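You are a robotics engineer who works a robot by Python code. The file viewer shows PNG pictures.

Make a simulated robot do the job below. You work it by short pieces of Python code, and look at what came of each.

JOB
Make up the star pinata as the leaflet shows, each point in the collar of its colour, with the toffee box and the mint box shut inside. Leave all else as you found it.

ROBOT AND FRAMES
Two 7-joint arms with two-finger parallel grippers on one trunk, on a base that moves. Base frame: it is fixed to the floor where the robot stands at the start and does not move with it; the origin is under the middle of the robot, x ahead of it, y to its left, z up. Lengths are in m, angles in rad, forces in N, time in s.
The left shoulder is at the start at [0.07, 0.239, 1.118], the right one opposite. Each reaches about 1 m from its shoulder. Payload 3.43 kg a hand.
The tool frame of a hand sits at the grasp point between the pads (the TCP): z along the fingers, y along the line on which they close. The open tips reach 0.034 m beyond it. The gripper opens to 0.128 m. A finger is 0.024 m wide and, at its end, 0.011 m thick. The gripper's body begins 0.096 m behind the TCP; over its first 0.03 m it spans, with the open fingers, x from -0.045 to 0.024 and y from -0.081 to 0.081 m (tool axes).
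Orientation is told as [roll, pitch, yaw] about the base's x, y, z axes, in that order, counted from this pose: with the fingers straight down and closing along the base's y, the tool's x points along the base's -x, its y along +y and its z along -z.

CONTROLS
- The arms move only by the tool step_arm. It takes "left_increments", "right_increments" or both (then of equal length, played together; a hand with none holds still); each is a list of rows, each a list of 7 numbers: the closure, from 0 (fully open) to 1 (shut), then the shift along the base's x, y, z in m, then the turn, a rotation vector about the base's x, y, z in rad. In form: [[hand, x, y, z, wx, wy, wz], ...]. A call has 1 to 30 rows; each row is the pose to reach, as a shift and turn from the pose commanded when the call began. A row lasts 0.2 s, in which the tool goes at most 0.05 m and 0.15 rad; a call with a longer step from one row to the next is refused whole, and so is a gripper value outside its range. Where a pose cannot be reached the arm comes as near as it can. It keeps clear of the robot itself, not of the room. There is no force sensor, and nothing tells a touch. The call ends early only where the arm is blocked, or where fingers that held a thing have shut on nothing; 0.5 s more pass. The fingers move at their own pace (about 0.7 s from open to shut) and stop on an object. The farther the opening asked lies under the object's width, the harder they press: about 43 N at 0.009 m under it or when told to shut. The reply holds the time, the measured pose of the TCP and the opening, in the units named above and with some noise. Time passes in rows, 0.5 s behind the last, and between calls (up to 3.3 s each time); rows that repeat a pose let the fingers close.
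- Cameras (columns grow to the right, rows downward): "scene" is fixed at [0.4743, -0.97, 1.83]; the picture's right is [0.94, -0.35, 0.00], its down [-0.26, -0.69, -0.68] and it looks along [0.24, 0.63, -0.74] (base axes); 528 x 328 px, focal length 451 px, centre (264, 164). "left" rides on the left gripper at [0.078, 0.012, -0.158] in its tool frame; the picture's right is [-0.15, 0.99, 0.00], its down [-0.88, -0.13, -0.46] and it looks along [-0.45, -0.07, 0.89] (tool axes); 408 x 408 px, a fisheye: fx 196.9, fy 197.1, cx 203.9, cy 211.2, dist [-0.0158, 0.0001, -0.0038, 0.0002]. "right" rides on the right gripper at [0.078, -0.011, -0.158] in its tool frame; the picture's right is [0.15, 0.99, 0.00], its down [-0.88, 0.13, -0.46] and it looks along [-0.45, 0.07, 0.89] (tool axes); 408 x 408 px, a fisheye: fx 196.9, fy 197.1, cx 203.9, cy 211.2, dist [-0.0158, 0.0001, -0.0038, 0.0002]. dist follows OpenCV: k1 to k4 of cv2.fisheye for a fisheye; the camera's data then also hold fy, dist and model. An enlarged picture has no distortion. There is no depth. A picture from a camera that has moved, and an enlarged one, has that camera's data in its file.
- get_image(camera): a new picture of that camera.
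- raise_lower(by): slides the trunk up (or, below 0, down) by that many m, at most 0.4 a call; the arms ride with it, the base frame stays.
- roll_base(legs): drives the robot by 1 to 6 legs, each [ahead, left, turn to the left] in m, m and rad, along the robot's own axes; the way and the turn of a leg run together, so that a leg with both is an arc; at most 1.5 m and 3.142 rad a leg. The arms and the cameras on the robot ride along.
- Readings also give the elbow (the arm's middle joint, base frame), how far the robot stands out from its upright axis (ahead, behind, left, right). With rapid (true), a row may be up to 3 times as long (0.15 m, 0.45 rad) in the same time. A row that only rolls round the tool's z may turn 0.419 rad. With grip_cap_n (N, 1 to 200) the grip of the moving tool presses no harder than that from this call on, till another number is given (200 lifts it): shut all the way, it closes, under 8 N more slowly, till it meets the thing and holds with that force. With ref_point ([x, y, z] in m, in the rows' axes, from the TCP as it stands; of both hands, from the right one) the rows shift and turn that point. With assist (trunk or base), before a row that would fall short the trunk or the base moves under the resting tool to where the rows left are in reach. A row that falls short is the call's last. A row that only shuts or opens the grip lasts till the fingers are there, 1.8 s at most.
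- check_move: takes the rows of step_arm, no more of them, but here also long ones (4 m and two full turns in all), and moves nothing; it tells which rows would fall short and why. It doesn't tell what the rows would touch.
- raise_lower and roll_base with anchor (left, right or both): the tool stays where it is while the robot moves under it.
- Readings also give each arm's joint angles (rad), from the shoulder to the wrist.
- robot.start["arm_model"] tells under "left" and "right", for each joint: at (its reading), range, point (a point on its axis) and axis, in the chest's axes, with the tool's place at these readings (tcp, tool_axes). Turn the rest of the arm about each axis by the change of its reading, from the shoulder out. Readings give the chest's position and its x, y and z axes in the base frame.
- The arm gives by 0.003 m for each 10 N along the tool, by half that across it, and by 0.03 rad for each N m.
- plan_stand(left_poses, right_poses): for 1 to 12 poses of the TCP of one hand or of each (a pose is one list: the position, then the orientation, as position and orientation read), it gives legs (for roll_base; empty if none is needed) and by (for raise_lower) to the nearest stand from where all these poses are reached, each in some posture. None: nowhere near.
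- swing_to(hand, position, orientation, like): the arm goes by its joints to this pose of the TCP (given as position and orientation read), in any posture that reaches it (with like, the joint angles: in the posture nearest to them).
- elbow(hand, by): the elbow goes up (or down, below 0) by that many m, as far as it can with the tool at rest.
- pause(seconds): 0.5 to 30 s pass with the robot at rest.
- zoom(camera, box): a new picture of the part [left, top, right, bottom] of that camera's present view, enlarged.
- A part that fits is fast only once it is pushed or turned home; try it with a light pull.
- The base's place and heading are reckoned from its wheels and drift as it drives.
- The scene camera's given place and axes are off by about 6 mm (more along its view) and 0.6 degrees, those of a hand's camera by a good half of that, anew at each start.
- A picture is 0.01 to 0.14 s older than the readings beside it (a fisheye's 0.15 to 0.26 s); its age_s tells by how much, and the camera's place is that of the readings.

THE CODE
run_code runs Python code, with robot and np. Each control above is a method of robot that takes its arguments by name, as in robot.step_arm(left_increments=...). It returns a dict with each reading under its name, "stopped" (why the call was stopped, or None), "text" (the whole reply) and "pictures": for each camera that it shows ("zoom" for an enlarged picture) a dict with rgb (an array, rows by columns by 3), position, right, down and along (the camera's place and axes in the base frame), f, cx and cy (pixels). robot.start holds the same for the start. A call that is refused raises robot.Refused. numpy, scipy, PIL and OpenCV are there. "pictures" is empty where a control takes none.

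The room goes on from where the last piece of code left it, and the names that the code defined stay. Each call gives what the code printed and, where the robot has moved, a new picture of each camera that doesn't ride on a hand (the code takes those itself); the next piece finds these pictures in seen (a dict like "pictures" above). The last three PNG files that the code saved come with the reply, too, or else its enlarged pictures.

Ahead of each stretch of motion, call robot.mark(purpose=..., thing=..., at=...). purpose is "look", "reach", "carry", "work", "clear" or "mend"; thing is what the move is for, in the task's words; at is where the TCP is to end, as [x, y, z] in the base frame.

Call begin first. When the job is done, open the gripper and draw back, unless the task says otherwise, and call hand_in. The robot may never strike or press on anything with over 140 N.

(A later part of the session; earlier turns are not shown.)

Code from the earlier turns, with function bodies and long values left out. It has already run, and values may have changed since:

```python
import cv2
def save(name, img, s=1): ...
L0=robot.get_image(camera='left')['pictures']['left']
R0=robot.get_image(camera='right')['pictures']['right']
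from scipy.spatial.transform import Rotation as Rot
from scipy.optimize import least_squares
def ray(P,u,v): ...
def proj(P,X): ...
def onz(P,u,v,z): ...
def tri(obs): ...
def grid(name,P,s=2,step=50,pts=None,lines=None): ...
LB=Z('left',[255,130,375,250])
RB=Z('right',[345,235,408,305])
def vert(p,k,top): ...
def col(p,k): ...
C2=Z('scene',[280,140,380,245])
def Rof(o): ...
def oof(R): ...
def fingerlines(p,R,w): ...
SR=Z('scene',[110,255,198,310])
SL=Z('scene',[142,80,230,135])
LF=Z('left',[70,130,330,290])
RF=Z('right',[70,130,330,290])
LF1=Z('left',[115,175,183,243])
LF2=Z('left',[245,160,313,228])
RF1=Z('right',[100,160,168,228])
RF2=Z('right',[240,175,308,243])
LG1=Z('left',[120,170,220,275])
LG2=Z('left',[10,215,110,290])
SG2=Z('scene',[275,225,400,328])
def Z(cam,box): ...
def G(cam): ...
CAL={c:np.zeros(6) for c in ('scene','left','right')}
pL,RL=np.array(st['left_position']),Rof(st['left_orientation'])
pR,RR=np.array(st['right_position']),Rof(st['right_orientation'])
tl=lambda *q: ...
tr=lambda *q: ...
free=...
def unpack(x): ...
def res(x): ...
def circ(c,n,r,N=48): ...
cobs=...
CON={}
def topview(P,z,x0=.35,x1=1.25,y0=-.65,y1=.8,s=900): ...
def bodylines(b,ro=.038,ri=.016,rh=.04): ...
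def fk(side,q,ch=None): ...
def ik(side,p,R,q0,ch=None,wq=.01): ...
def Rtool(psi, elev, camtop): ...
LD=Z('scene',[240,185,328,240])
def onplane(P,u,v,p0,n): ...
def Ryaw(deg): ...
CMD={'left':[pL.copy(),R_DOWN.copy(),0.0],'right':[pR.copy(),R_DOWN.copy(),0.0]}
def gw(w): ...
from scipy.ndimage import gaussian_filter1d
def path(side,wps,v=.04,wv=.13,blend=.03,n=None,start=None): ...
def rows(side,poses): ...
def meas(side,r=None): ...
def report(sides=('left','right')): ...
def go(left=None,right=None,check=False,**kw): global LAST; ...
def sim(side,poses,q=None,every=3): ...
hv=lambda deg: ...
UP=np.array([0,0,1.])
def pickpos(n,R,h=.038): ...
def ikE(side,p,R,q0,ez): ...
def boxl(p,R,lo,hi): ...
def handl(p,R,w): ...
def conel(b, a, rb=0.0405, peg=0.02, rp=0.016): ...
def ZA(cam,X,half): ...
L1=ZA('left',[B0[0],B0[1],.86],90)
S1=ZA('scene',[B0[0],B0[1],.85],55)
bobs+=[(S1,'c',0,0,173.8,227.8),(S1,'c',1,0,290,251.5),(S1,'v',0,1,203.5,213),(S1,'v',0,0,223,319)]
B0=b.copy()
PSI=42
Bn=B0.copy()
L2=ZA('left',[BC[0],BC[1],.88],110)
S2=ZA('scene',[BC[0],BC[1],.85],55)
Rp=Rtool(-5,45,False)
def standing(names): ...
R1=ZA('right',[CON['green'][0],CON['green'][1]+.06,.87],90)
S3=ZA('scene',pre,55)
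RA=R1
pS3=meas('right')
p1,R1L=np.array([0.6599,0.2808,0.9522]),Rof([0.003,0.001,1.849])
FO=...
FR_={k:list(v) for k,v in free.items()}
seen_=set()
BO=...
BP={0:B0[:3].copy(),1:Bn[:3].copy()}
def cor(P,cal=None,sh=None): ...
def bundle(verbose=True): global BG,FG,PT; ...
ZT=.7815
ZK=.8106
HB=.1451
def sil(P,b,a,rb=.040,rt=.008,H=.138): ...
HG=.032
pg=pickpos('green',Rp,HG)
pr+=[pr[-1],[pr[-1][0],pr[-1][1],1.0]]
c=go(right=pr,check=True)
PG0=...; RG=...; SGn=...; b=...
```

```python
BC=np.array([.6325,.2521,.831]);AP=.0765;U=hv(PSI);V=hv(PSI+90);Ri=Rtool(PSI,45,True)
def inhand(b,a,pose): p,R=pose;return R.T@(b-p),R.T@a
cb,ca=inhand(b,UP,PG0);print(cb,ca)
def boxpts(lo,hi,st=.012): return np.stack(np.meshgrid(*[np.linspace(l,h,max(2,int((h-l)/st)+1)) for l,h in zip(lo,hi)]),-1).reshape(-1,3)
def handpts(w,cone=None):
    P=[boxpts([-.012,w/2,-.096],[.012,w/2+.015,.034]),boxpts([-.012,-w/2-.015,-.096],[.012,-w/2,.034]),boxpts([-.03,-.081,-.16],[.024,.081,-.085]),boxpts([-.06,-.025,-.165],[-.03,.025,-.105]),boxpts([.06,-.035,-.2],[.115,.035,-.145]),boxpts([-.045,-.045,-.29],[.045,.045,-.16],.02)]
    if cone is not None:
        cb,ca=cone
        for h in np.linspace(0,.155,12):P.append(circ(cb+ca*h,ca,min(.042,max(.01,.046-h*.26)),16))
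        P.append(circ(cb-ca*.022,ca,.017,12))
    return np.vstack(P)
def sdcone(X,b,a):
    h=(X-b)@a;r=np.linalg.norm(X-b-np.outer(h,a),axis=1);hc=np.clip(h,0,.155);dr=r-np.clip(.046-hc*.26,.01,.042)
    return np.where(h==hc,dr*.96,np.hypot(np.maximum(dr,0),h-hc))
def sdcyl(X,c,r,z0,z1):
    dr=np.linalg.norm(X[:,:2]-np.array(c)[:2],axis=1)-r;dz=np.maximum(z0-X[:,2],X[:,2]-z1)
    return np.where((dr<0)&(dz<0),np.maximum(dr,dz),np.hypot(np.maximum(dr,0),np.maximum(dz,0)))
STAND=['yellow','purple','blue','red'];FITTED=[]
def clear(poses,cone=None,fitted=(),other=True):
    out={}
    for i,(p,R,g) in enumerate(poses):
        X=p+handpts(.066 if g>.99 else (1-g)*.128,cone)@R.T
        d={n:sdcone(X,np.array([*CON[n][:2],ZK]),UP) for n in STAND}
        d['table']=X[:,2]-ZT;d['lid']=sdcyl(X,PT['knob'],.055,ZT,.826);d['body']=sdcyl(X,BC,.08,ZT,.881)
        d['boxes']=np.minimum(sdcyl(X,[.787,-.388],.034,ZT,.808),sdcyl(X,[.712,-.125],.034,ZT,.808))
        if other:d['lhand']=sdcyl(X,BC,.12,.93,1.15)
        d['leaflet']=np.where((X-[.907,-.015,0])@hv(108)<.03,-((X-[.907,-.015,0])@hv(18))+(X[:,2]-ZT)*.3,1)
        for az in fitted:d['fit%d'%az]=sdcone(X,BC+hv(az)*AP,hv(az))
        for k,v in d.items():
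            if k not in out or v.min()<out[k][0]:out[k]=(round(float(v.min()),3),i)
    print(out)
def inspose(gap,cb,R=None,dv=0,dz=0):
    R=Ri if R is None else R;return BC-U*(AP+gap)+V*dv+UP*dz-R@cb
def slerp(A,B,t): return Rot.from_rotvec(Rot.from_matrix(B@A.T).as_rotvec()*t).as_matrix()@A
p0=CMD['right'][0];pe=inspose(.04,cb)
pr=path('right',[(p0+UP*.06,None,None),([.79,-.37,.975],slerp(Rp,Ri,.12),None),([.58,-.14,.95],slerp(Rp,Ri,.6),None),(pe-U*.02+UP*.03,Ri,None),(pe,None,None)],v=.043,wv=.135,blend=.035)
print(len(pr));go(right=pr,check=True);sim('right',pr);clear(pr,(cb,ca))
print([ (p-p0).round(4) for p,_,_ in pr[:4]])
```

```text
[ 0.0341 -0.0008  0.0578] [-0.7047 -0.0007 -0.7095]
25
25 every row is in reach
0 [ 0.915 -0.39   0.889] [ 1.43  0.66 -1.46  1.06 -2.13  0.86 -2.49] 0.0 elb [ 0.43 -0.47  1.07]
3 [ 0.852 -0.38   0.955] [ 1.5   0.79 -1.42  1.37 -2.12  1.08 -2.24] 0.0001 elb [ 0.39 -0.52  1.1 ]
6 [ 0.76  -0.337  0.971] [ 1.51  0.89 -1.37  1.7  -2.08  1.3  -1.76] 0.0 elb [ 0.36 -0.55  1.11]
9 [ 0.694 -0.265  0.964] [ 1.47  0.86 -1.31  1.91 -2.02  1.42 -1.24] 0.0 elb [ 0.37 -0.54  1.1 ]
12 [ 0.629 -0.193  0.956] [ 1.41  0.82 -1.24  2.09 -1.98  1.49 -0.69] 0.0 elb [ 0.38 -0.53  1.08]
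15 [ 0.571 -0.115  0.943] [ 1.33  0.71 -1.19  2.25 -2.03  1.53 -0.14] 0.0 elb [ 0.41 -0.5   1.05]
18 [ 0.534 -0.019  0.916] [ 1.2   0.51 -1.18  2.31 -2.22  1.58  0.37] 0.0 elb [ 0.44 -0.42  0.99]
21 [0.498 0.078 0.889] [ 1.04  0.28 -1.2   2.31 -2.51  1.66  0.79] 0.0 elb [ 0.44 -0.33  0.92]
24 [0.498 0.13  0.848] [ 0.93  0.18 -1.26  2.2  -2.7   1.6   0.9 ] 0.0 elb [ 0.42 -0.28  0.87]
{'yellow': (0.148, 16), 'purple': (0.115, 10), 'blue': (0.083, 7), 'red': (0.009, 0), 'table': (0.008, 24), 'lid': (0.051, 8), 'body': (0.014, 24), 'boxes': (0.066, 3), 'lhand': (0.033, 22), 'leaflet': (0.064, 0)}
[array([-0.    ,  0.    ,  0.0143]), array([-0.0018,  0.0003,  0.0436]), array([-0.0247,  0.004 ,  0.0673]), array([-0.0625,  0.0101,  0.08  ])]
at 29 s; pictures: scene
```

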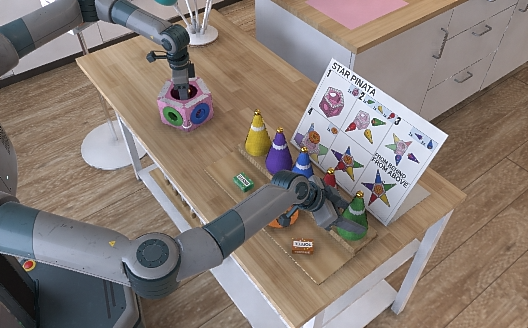

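```python
def carry(Rp,mid1,mid2,pe):
    p0=CMD['right'][0]
    first=[[p0+UP*h,Rp,1.0] for h in (.006,.018)]
    rest=path('right',[(p0+UP*.065,None,None),(mid1,slerp(Rp,Ri,.12),None),(mid2,slerp(Rp,Ri,.6),None),(pe,Ri,None)],v=.043,wv=.135,blend=.035,start=first[-1])
    return first+rest
pe=inspose(.05,cb,dz=.025)
pr=carry(Rp,[.79,-.37,.975],[.57,-.13,.95],pe);clear(pr,(cb,ca))
robot.mark(purpose='carry',thing='green point',at=[float(v) for v in inspose(.03,cb)])
c=go(right=pr,check=True)
if 'every row' in c['text']:
    r=go(right=pr)
    p,R=meas('right');b,a=p+R@cb,R@ca
    Bn=np.r_[BP[1],BG]
    RG2=ZA('right',b+a*.02,100);S4=ZA('scene',b+a*.02,60);L4=ZA('left',b,70)
    cl=[circ(BC-U*AP,U,.041),circ(BC-U*AP,U,.0175),circ(b-a*.02,a,.016)]
    grid('a.png',cor(RG2),s=3,lines=sil(RG2,b,a)+cl);grid('b.png',cor(S4),s=2,lines=sil(S4,b,a)+cl);grid('c.png',cor(L4),s=3,lines=sil(L4,b,a)+cl)
```

```text
{'yellow': (0.15, 14), 'purple': (0.116, 11), 'blue': (0.082, 0), 'red': (0.007, 0), 'table': (0.013, 0), 'lid': (0.052, 10), 'body': (0.024, 24), 'boxes': (0.068, 5), 'lhand': (0.032, 23), 'leaflet': (0.062, 0)}
25 every row is in reach
rows 25 t 35.5 stopped None chest [0.0038, -0.0002, 1.1165]
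left p [0.6335 0.2535 0.8415] err mm [1.5 0.5 0. ] rot err mrad [ 2. -1. -3.] w 0.059 q [1.564, 0.745, -1.658, 1.696, -1.593, 1.478, -2.409] elbow [0.4059, 0.5067, 1.1109]
right p [0.4909 0.1219 0.8736] err mm [ 0.1 -1.5  0.8] rot err mrad [ 2. -4.  1.] w 0.0663 q [0.997, 0.182, -1.26, 2.267, -2.644, 1.658, 0.956] elbow [0.4338, -0.2851, 0.8929]
at 36 s; pictures: scene, a.png, b.png, c.png
```

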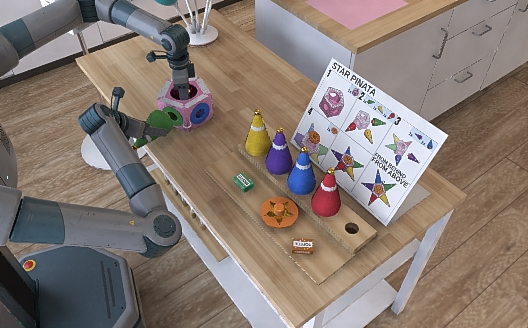

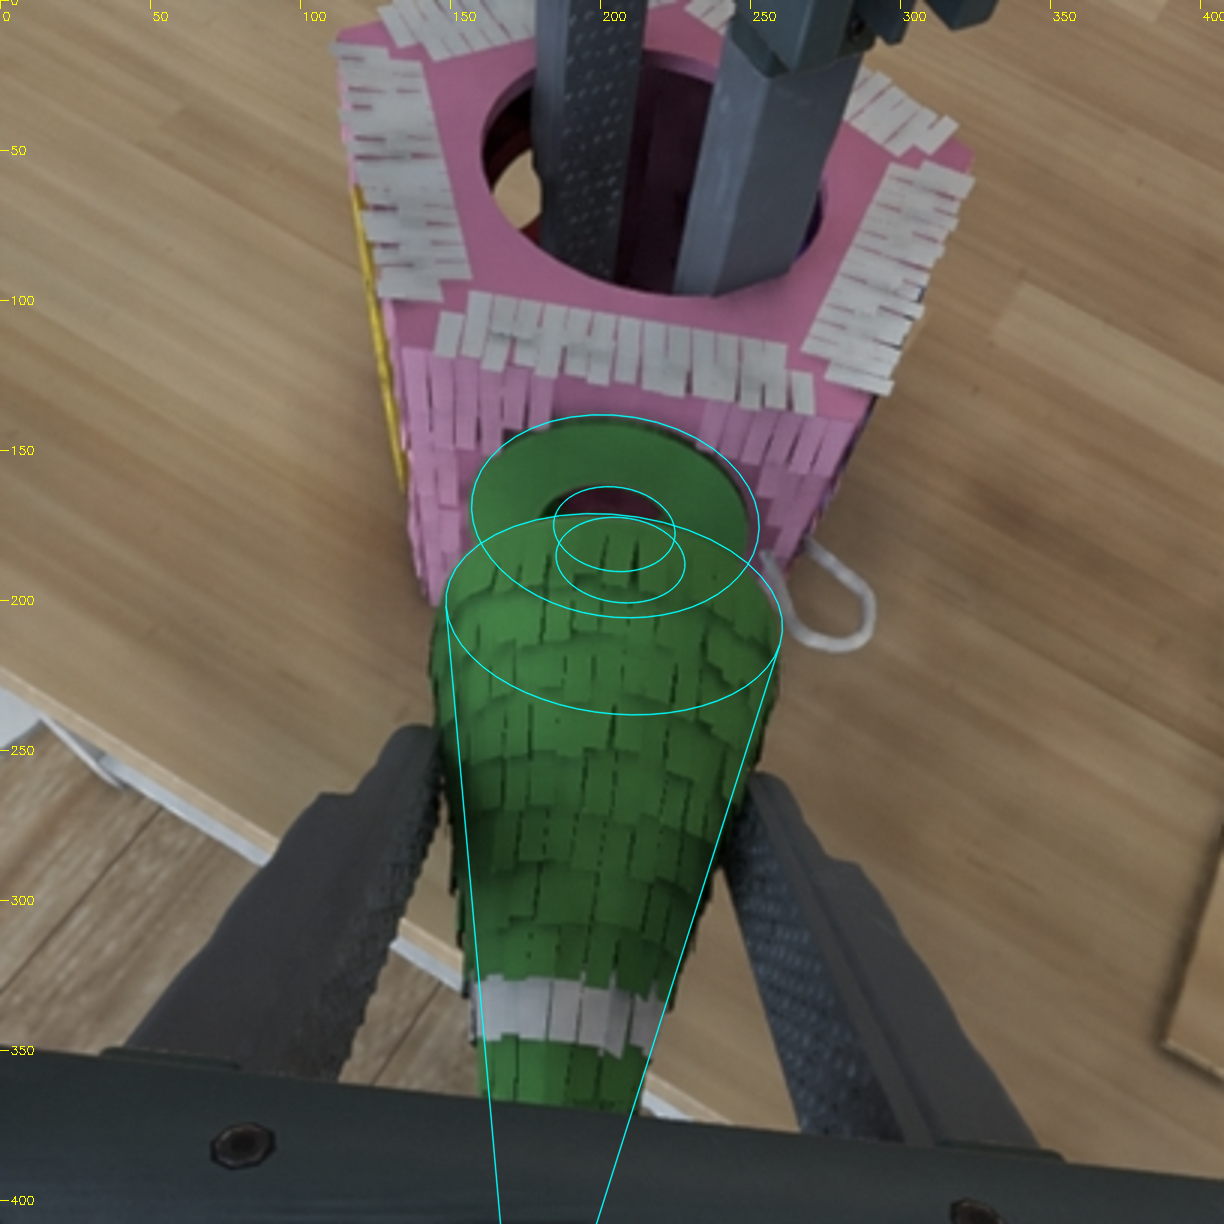

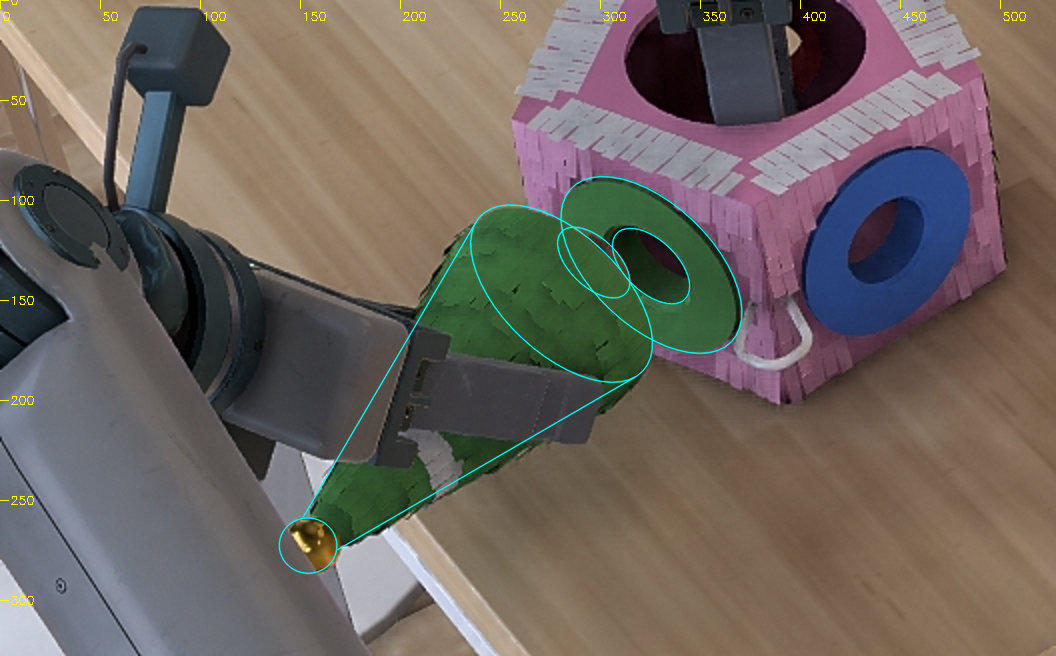

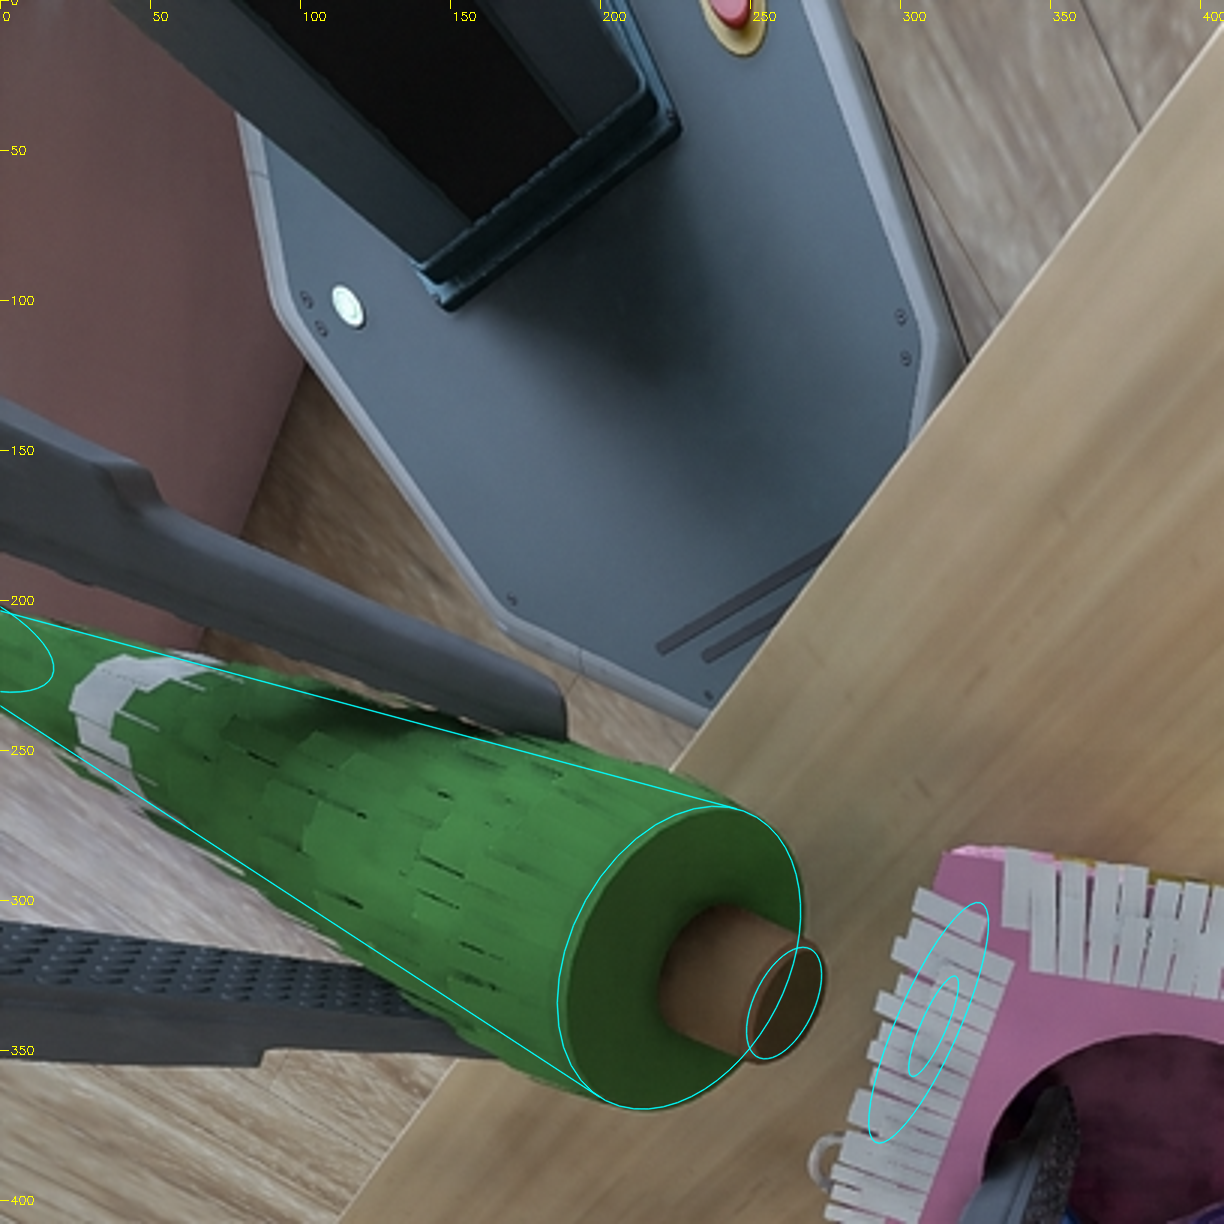

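```python
def bias(side): return meas(side)[0]-CMD[side][0]
def look(tag=None,gapz=None):
    global RG2,S4,L4,b,a
    p,R=meas('right');b,a=p+R@cb,R@ca
    C=BC-U*AP
    print('cone base rel collar (u,v,z) mm',(np.array([(b-C)@U,(b-C)@V,(b-C)[2]])*1000).round(1),'axis v,z',round(a@V,4),round(a[2],4))
    for s_ in ('left','right'):
        e=bias(s_);print(s_,'err u,v,z',(np.array([e@U,e@V,e[2]])*1000).round(1))
    RG2=ZA('right',(b+C)/2,55);S4=ZA('scene',b+a*.03,44);L4=ZA('left',(b+C)/2,50)
    cl=[circ(C,U,.041),circ(C,U,.0175),circ(b-a*.02,a,.017)]
    grid('a.png',cor(RG2),s=2,lines=sil(RG2,b,a)+cl);grid('b.png',cor(S4),s=2,lines=sil(S4,b,a)+cl);grid('c.png',cor(L4),s=2,lines=sil(L4,b,a)+cl)
e=bias('right');e=V*(e@V)+UP*e[2]
pr=path('right',[(inspose(.027,cb,dv=.001)-e,None,None)],v=.03)
r=go(right=pr);look()
```

```text
rows 4 t 38.9 stopped None chest [0.0038, 0.0, 1.1165]
left p [0.6335 0.2536 0.8415] err mm [1.5 0.6 0. ] rot err mrad [ 1. -3. -3.] w 0.059 q [1.564, 0.745, -1.658, 1.696, -1.593, 1.478, -2.409] elbow [0.4059, 0.5067, 1.1109]
right p [0.5064 0.1412 0.8475] err mm [-0.   0.8  0.6] rot err mrad [-1. -0.  1.] w 0.0663 q [0.97, 0.166, -1.29, 2.173, -2.688, 1.58, 0.925] elbow [0.4283, -0.2772, 0.8837]
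cone base rel collar (u,v,z) mm [-26.5   2.9  -0.3] axis v,z -0.0001 0.0038
left err u,v,z [ 1.5 -0.6  0. ]
right err u,v,z [0.5 0.6 0.6]
at 39 s; pictures: scene, a.png, b.png, c.png
```

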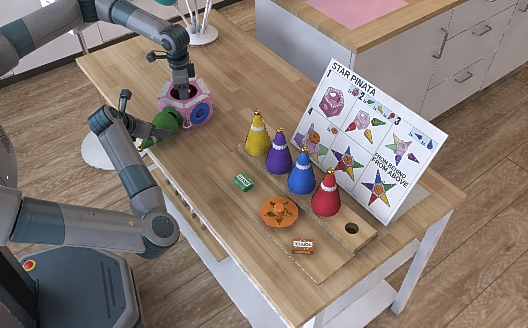

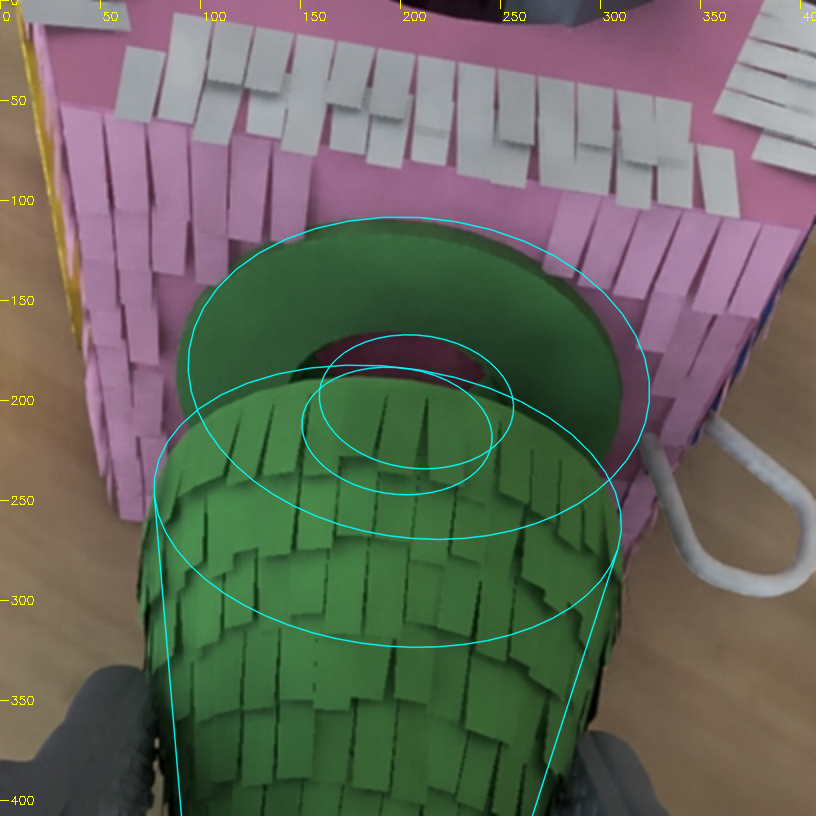

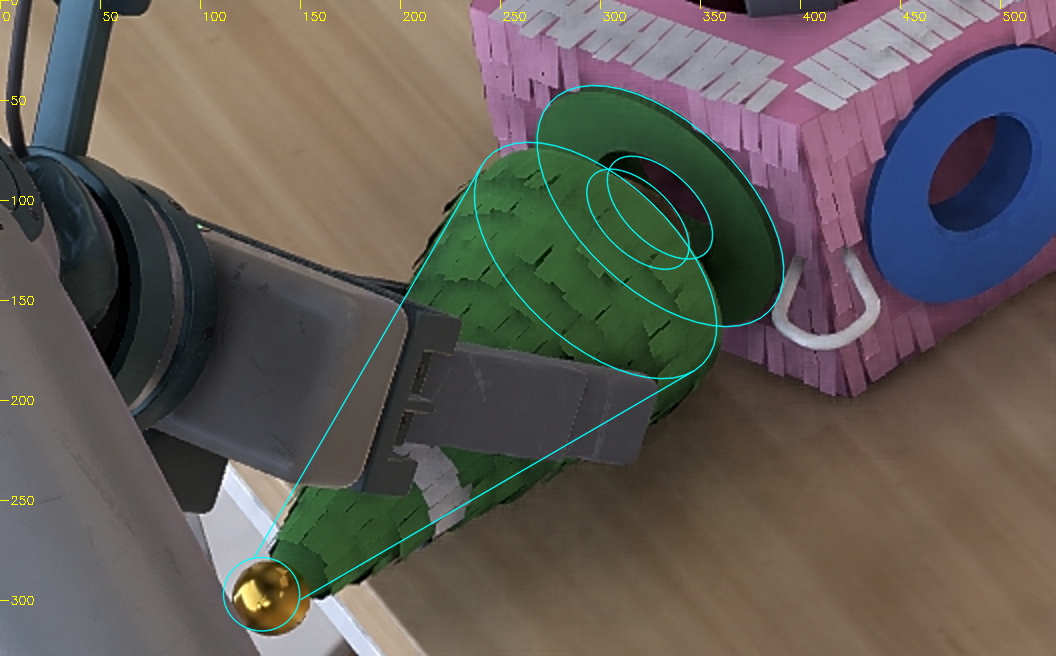

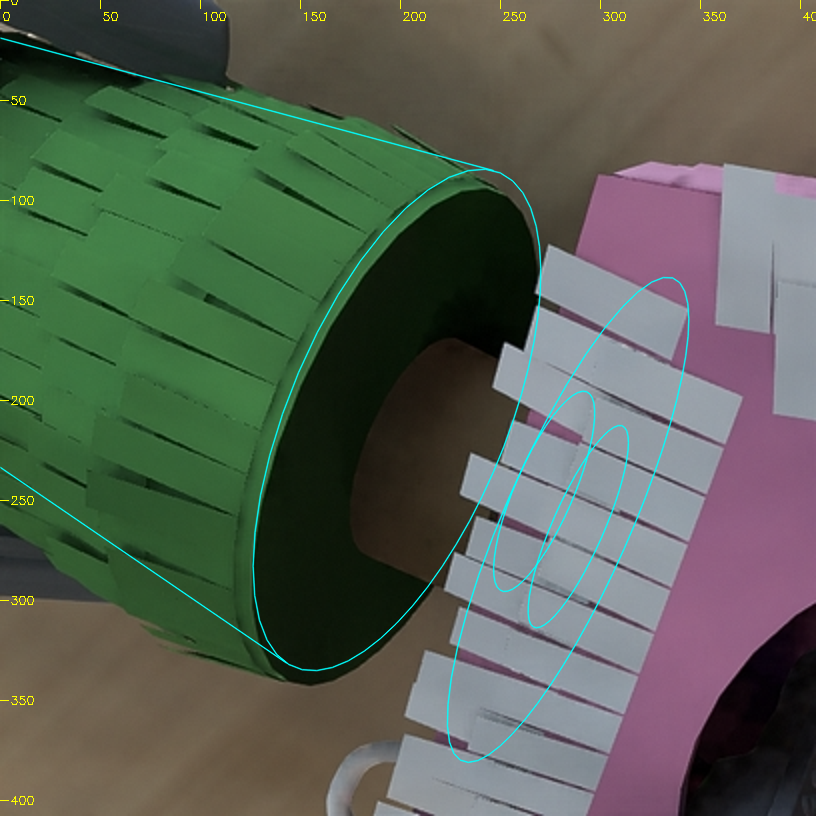

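```python
from scipy.ndimage import map_coordinates
def edges(P,q,nrm,S):
    im=np.log(P['rgb'].astype(float)+25);t=np.arange(-S-2,S+2.01,.25);tan=np.stack([-nrm[:,1],nrm[:,0]],1);prof=0
    for o in (-2,-1,0,1,2):
        X=q[:,None]+nrm[:,None]*t[None,:,None]+tan[:,None]*o-.5
        prof=prof+np.stack([map_coordinates(im[...,c],[X[...,1],X[...,0]],order=1,mode='nearest') for c in range(3)],-1)/5
    g=gaussian_filter1d(prof,3,axis=1,order=1)*4;m=g.mean(-1,keepdims=True)
    mag=np.sqrt((m[...,0]**2)+3*((g-m)**2).sum(-1))*np.exp(-.5*(t/(S*.9))**2)*(np.abs(t)<=S)
    i=mag.argmax(1);return q+nrm*t[i][:,None],mag.max(1)
RCOL=.040;RCON=.0395;RBALL=.0095;TH=.002;AP=.077
def curves(P,x):
    # x: cone base uvz, cone axis v,z, collar uvz, right camera shift uvz
    M=np.stack([U,V,UP],1);C0=BC-U*AP;b=C0+M@x[:3];a=M@[-1,x[3],x[4]];a/=np.linalg.norm(a);C=C0+M@x[5:8]
    Q=cor(P)
    if P['cam']=='right':Q['position']=Q['position']+M@x[8:11]
    o=Q['position'];out={}
    X=circ(b,a,RCON,72);e=(X-b)/RCON;d=(o-X)/np.linalg.norm(o-X,axis=1)[:,None];out['base']=(X,(e*d).sum(1)>.03)
    X=circ(C,U,RCOL,72);e=(X-C)/RCOL;d=(o-X)/np.linalg.norm(o-X,axis=1)[:,None];X=X+np.outer((e*d).sum(1)>0,U*TH)
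    hull=cv2.convexHull(proj(Q,np.vstack([circ(b,a,.042),circ(b+a*.015,a,.044),circ(b+a*.14,a,.012)])).astype(np.float32))
    out['collar']=(X,np.array([cv2.pointPolygonTest(hull,tuple(map(float,p)),False)<0 for p in proj(Q,X)]))
    if P['cam']=='scene':
        c=b+a*HB;out['ball']=(circ(c,c-o,RBALL,36),np.ones(37,bool))
    return Q,out
def fit(ball=True,show=True,x0=None):
    M=np.stack([U,V,UP],1);p,R=meas('right');b,a=p+R@cb,R@ca
    xp=np.r_[M.T@(b-(BC-U*AP)),a@V,a[2],np.zeros(6)];x=xp.copy() if x0 is None else xp+x0
    for S in (9,6,4,2.5):
        O=[]
        for P in (RG2,S4):
            Q,cv=curves(P,x)
            for k,(X,vis) in cv.items():
                if k=='ball' and not ball: continue
                q=proj(Q,X);t=np.gradient(q,axis=0);n=np.stack([t[:,1],-t[:,0]],1);n/=np.linalg.norm(n,axis=1)[:,None]
                E,mg=edges(P,q,n,S*(1.3 if P is RG2 else .8));ok=vis&(mg>.03);O.append((P,k,ok,E,n))
        def res(x):
            o=[];cc={id(P):curves(P,x) for P in (RG2,S4)}
            for P,k,ok,E,n in O:
                Q,cv=cc[id(P)];o+=list((((proj(Q,cv[k][0])-E)*n).sum(1))[ok]/.8)
            d=x-xp
            return np.r_[o,d[:3]/.004,d[3:5]/.02,d[5:8]/[.001,.002,.0005],(d[8:11]-d[:3])/.002]
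        s=least_squares(res,x,loss='soft_l1',x_scale=.001,diff_step=None,max_nfev=15);x=s.x
    print('cone',(x[:3]*1000).round(1),'axis',x[3:5].round(3),'collar',(x[5:8]*1000).round(1),'cam',(x[8:]*1000).round(1),'rms',np.median(np.abs(s.fun)).round(2))
    rel=x[:3]-x[5:8];print('REL base u,v,z',(rel*1000).round(1),' peg tip v,z',((rel[1:]-.02*x[3:5])*1000).round(1))
    if show:
        ims=[]
        for P in (RG2,S4):
            Q,cv=curves(P,x);im=grid(None,Q,s=2,lines=[c[0] for c in cv.values()])
            for P2,k,ok,E,n in O:
                if P2 is P:
                    for e in E[ok]:cv2.circle(im,(int(e[0]*2),int(e[1]*2)),2,(255,255,255),-1)
            ims.append(np.pad(im,((0,816-im.shape[0]),(0,0),(0,0))))
        save('a.png',np.hstack(ims))
    return x
xf=fit()
```

```text
cone [-27.2  -0.1  -0.4] axis [-0.012  0.014] collar [-0.3  0.4 -0.4] cam [-1.  -2.7  1.8] rms 0.29
REL base u,v,z [-26.9  -0.5   0. ]  peg tip v,z [-0.2 -0.3]
at 39 s; pictures: a.png
```

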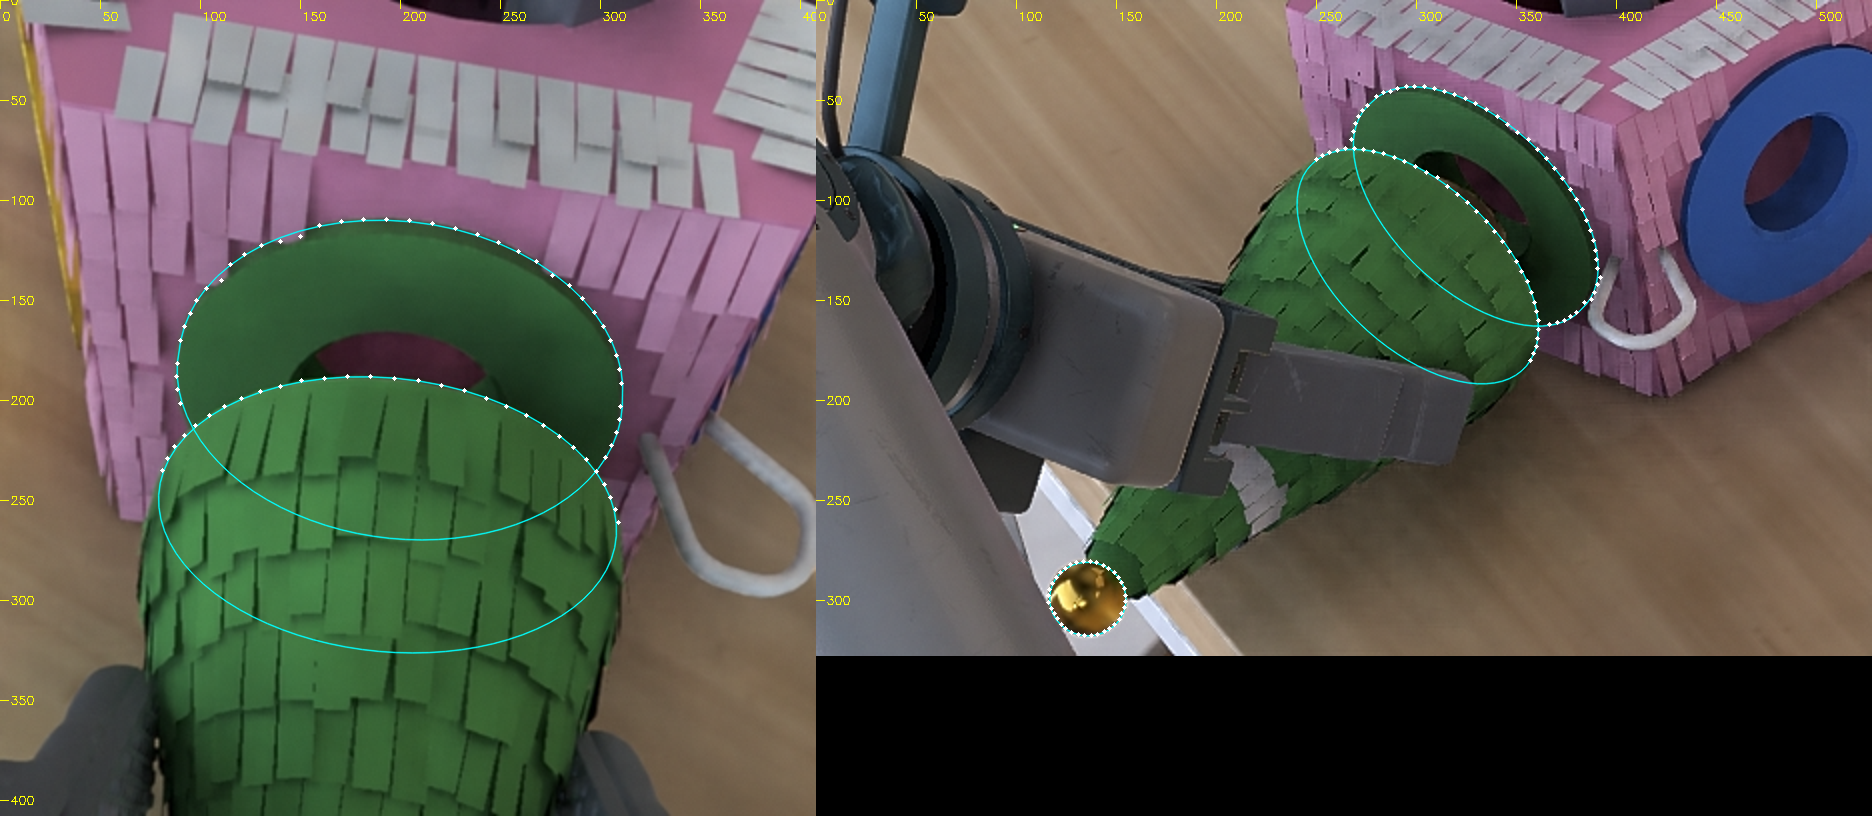

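```python
def push(ds,dv=0,dz=0,g=1.0,**kw):
    p0,R0_,_=CMD['right'];return go(right=[[p0+U*d/1000+V*dv/1000+UP*dz/1000,R0_,g] for d in ds],**kw)
PRE=CMD['right'][0].copy()
robot.mark(purpose='work',thing='green point',at=[float(v) for v in PRE+U*.027])
push([4,9,15,21,26,30]);look();xf=fit(x0=np.r_[0,-.003,0,0,0,0,0,0,-.001,-.0027,.0018])
```

```text
rows 6 t 40.5 stopped None chest [0.0036, -0.0001, 1.1165]
left p [0.6329 0.2551 0.8429] err mm [0.9 2.1 1.4] rot err mrad [ 1. -3. -1.] w 0.059 q [1.564, 0.747, -1.658, 1.693, -1.593, 1.478, -2.412] elbow [0.4054, 0.5077, 1.1109]
right p [0.5276 0.1584 0.848 ] err mm [-1.1 -2.   1.1] rot err mrad [-2.  1.  5.] w 0.0662 q [0.988, 0.133, -1.281, 2.087, -2.669, 1.539, 0.894] elbow [0.4332, -0.264, 0.8918]
cone base rel collar (u,v,z) mm [1.2 1.7 0.1] axis v,z -0.0041 0.0058
left err u,v,z [2.1 1.  1.4]
right err u,v,z [-2.2 -0.8  1.1]
cone [-5.7 -7.6 10.1] axis [ 0.    -0.004] collar [ 0.9 -1.8  0.1] cam [ -8.7 -11.3   9.6] rms 0.32
REL base u,v,z [-6.5 -5.9 10. ]  peg tip v,z [-5.9 10.1]
at 41 s; pictures: scene, b.png, c.png, a.png
```

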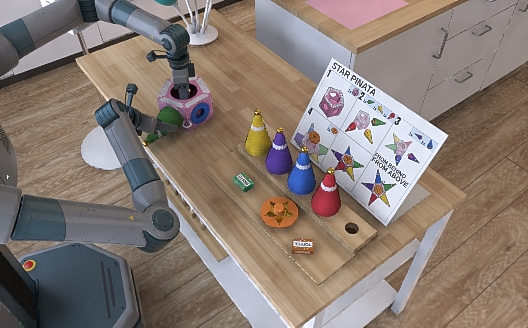

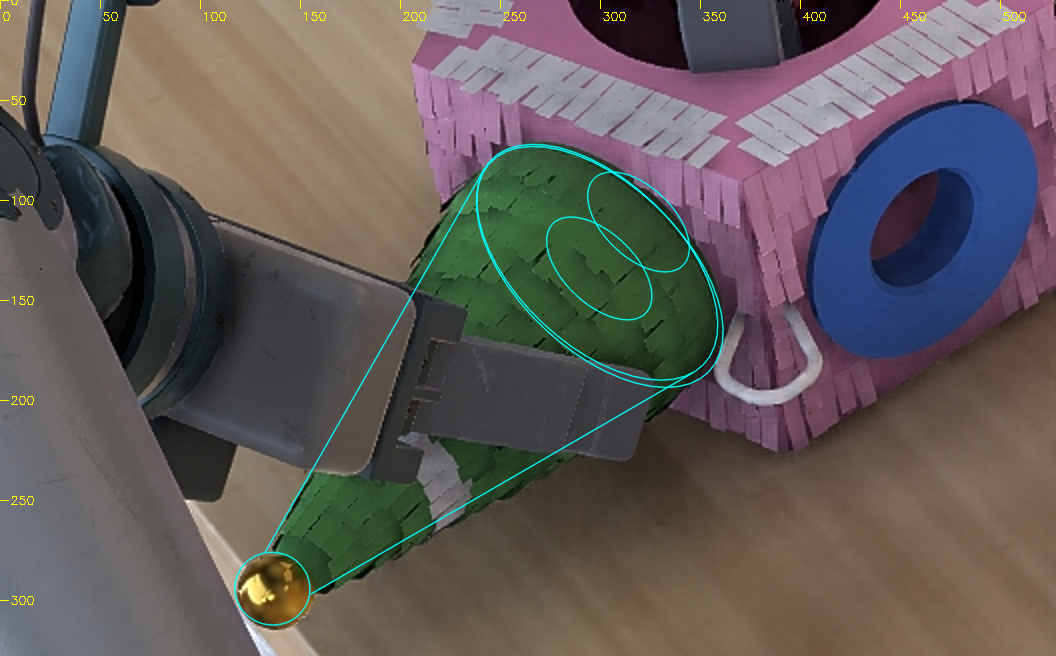

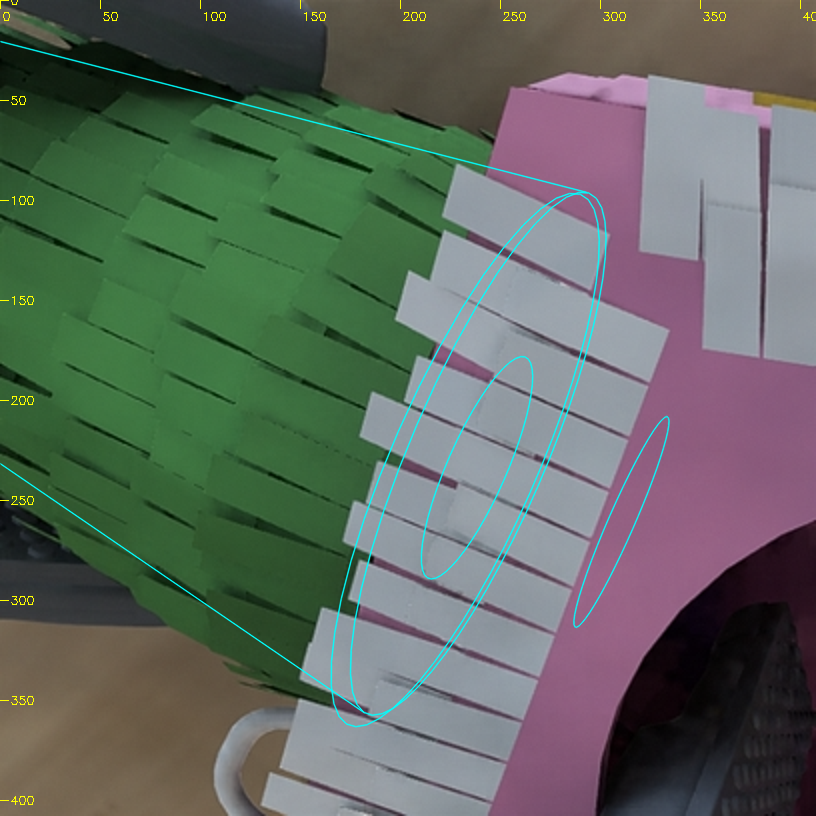

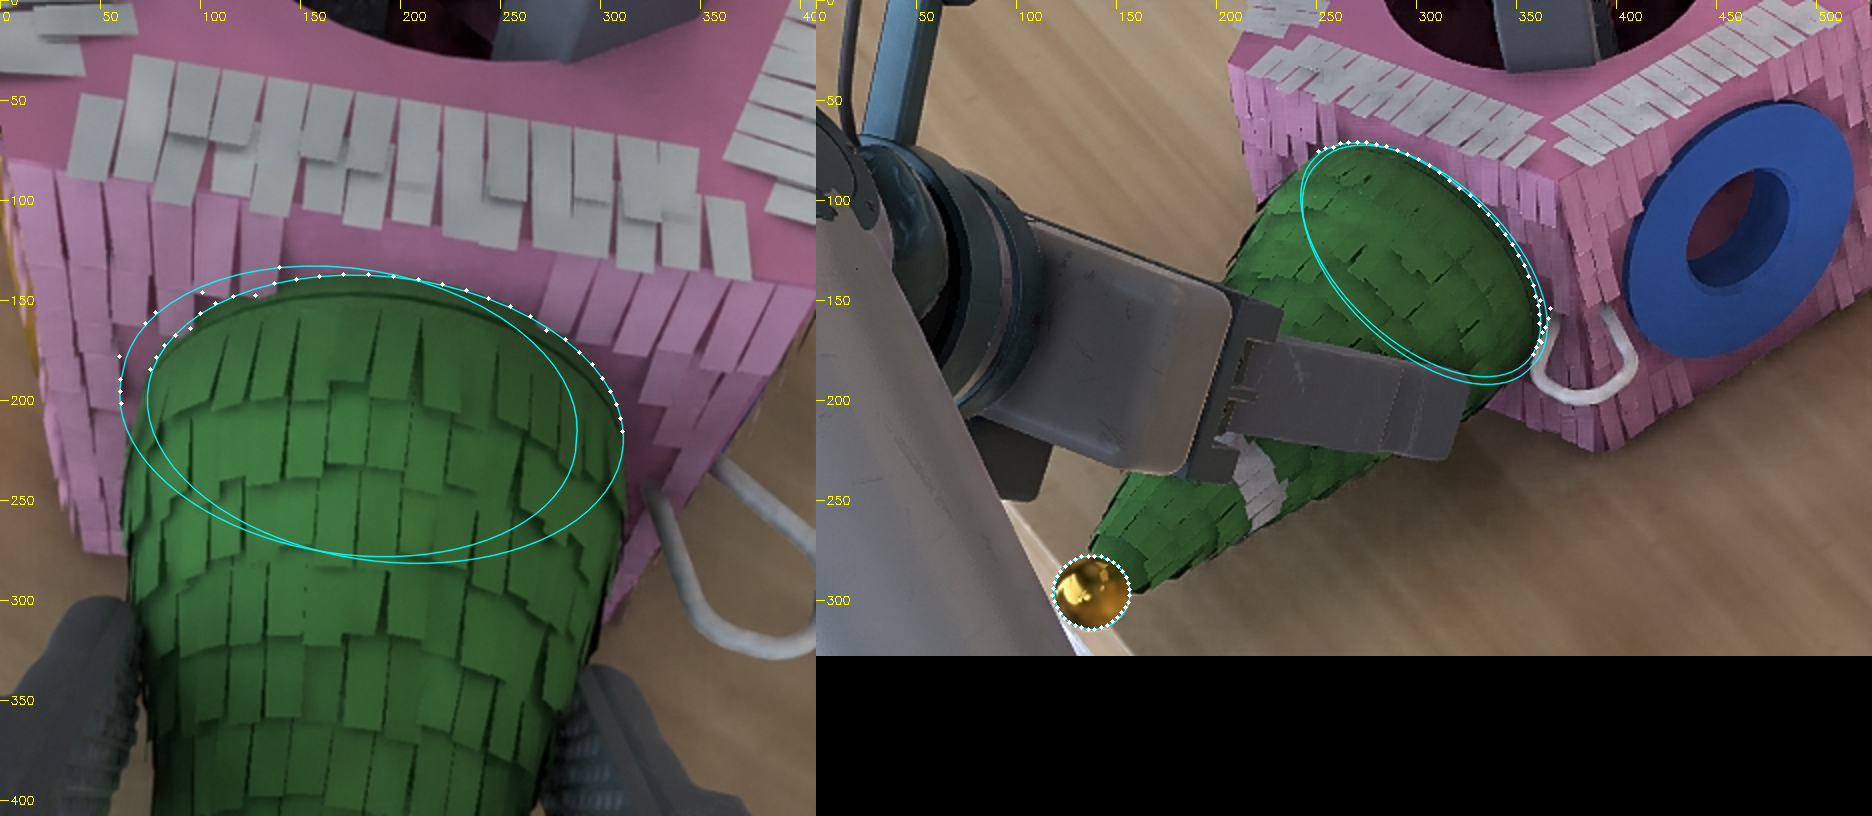

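```python
SEAMS=[]
def seam(tag,n=4):
    P=Z('right',[170,118,238,186]);im=np.clip(255*(P['rgb']/255.)**.7,0,255).astype(np.uint8).copy();cv2.putText(im,tag,(5,20),0,.6,(255,255,255),2)
    P2=Z('scene',[145,85,233,140]);im2=np.clip(255*(P2['rgb'][:,:408]/255.)**.8,0,255).astype(np.uint8)
    SEAMS.append(np.vstack([im,im2]));save('s.png',np.hstack(SEAMS[-n:]),1.25)
    for s_ in ('left','right'):
        e=bias(s_);print(s_,'err u,v,z',(np.array([e@U,e@V,e[2]])*1000).round(1))
print(proj(cor(G('right')),BC-U*AP+UP*.04))
seam('+3')
push([3,5.5]);seam('+8.5')
```

```text
[[216.4124 135.6524]]
left err u,v,z [2.1 1.  1.4]
right err u,v,z [-2.2 -0.8  1.1]
rows 2 t 43.6 stopped None chest [0.0034, -0.0001, 1.1166]
left p [0.6342 0.2564 0.8424] err mm [2.2 3.4 0.9] rot err mrad [ 2. -1. -1.] w 0.059 q [1.564, 0.747, -1.656, 1.686, -1.592, 1.48, -2.419] elbow [0.4054, 0.5077, 1.1109]
right p [0.5279 0.1612 0.8479] err mm [-4.9 -2.9  1. ] rot err mrad [-2.  1.  7.] w 0.0662 q [0.99, 0.129, -1.279, 2.079, -2.667, 1.534, 0.89] elbow [0.4329, -0.2649, 0.8905]
left err u,v,z [3.9 1.1 0.9]
right err u,v,z [-5.6  1.1  1. ]
at 44 s; pictures: scene, s.png
```

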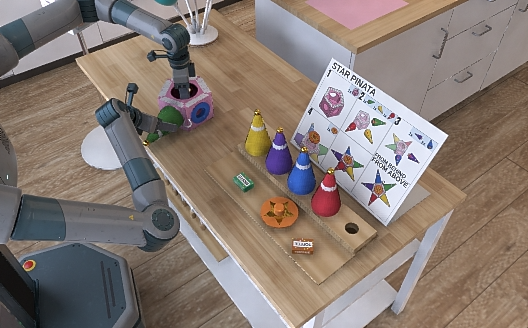

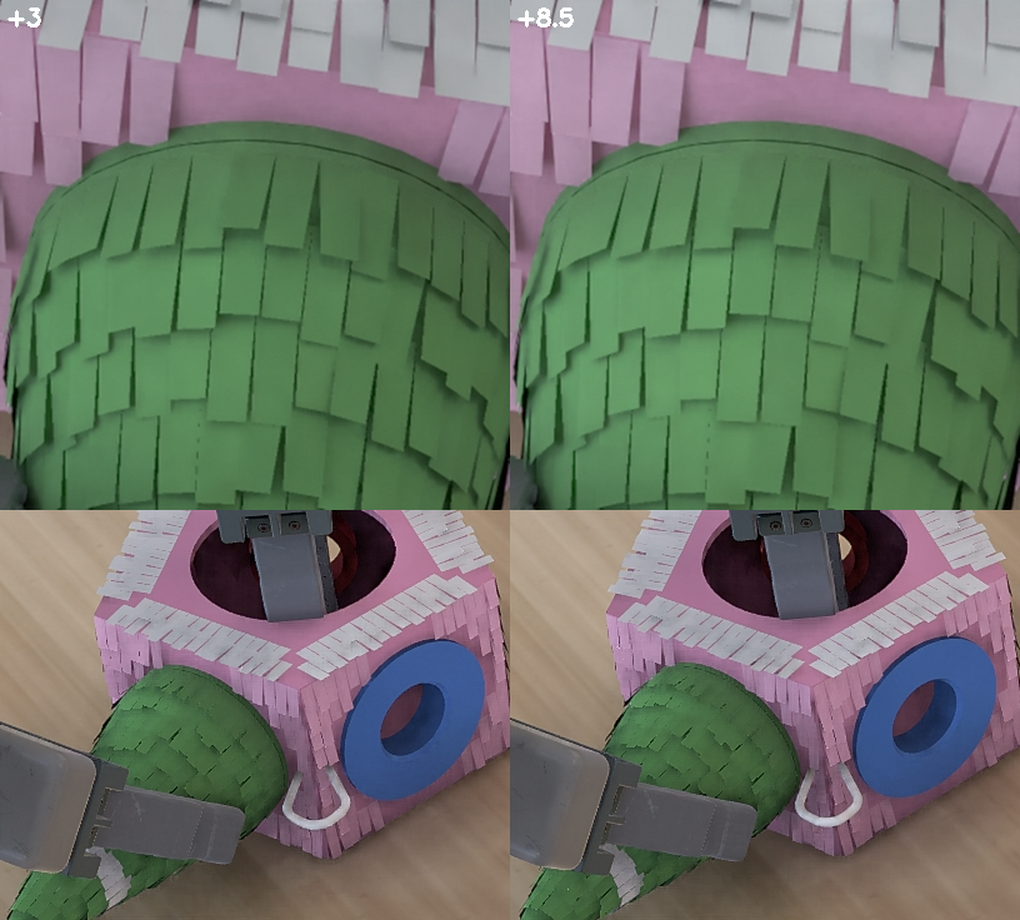

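```python
push([-5,-9,-12]);seam('-3.5')
```

```text
rows 3 t 46.5 stopped None chest [0.0041, 0.0028, 1.1163]
left p [0.6328 0.2541 0.8428] err mm [0.8 1.1 1.3] rot err mrad [ 2. -1. -3.] w 0.059 q [1.566, 0.745, -1.658, 1.696, -1.592, 1.48, -2.409] elbow [0.4065, 0.5047, 1.1105]
right p [0.5261 0.1585 0.8475] err mm [2.2 2.4 0.6] rot err mrad [ 2. -6.  5.] w 0.0662 q [0.983, 0.138, -1.283, 2.098, -2.681, 1.536, 0.897] elbow [0.4325, -0.2669, 0.8895]
left err u,v,z [1.3 0.3 1.3]
right err u,v,z [3.2 0.3 0.6]
at 47 s; pictures: scene, s.png
```

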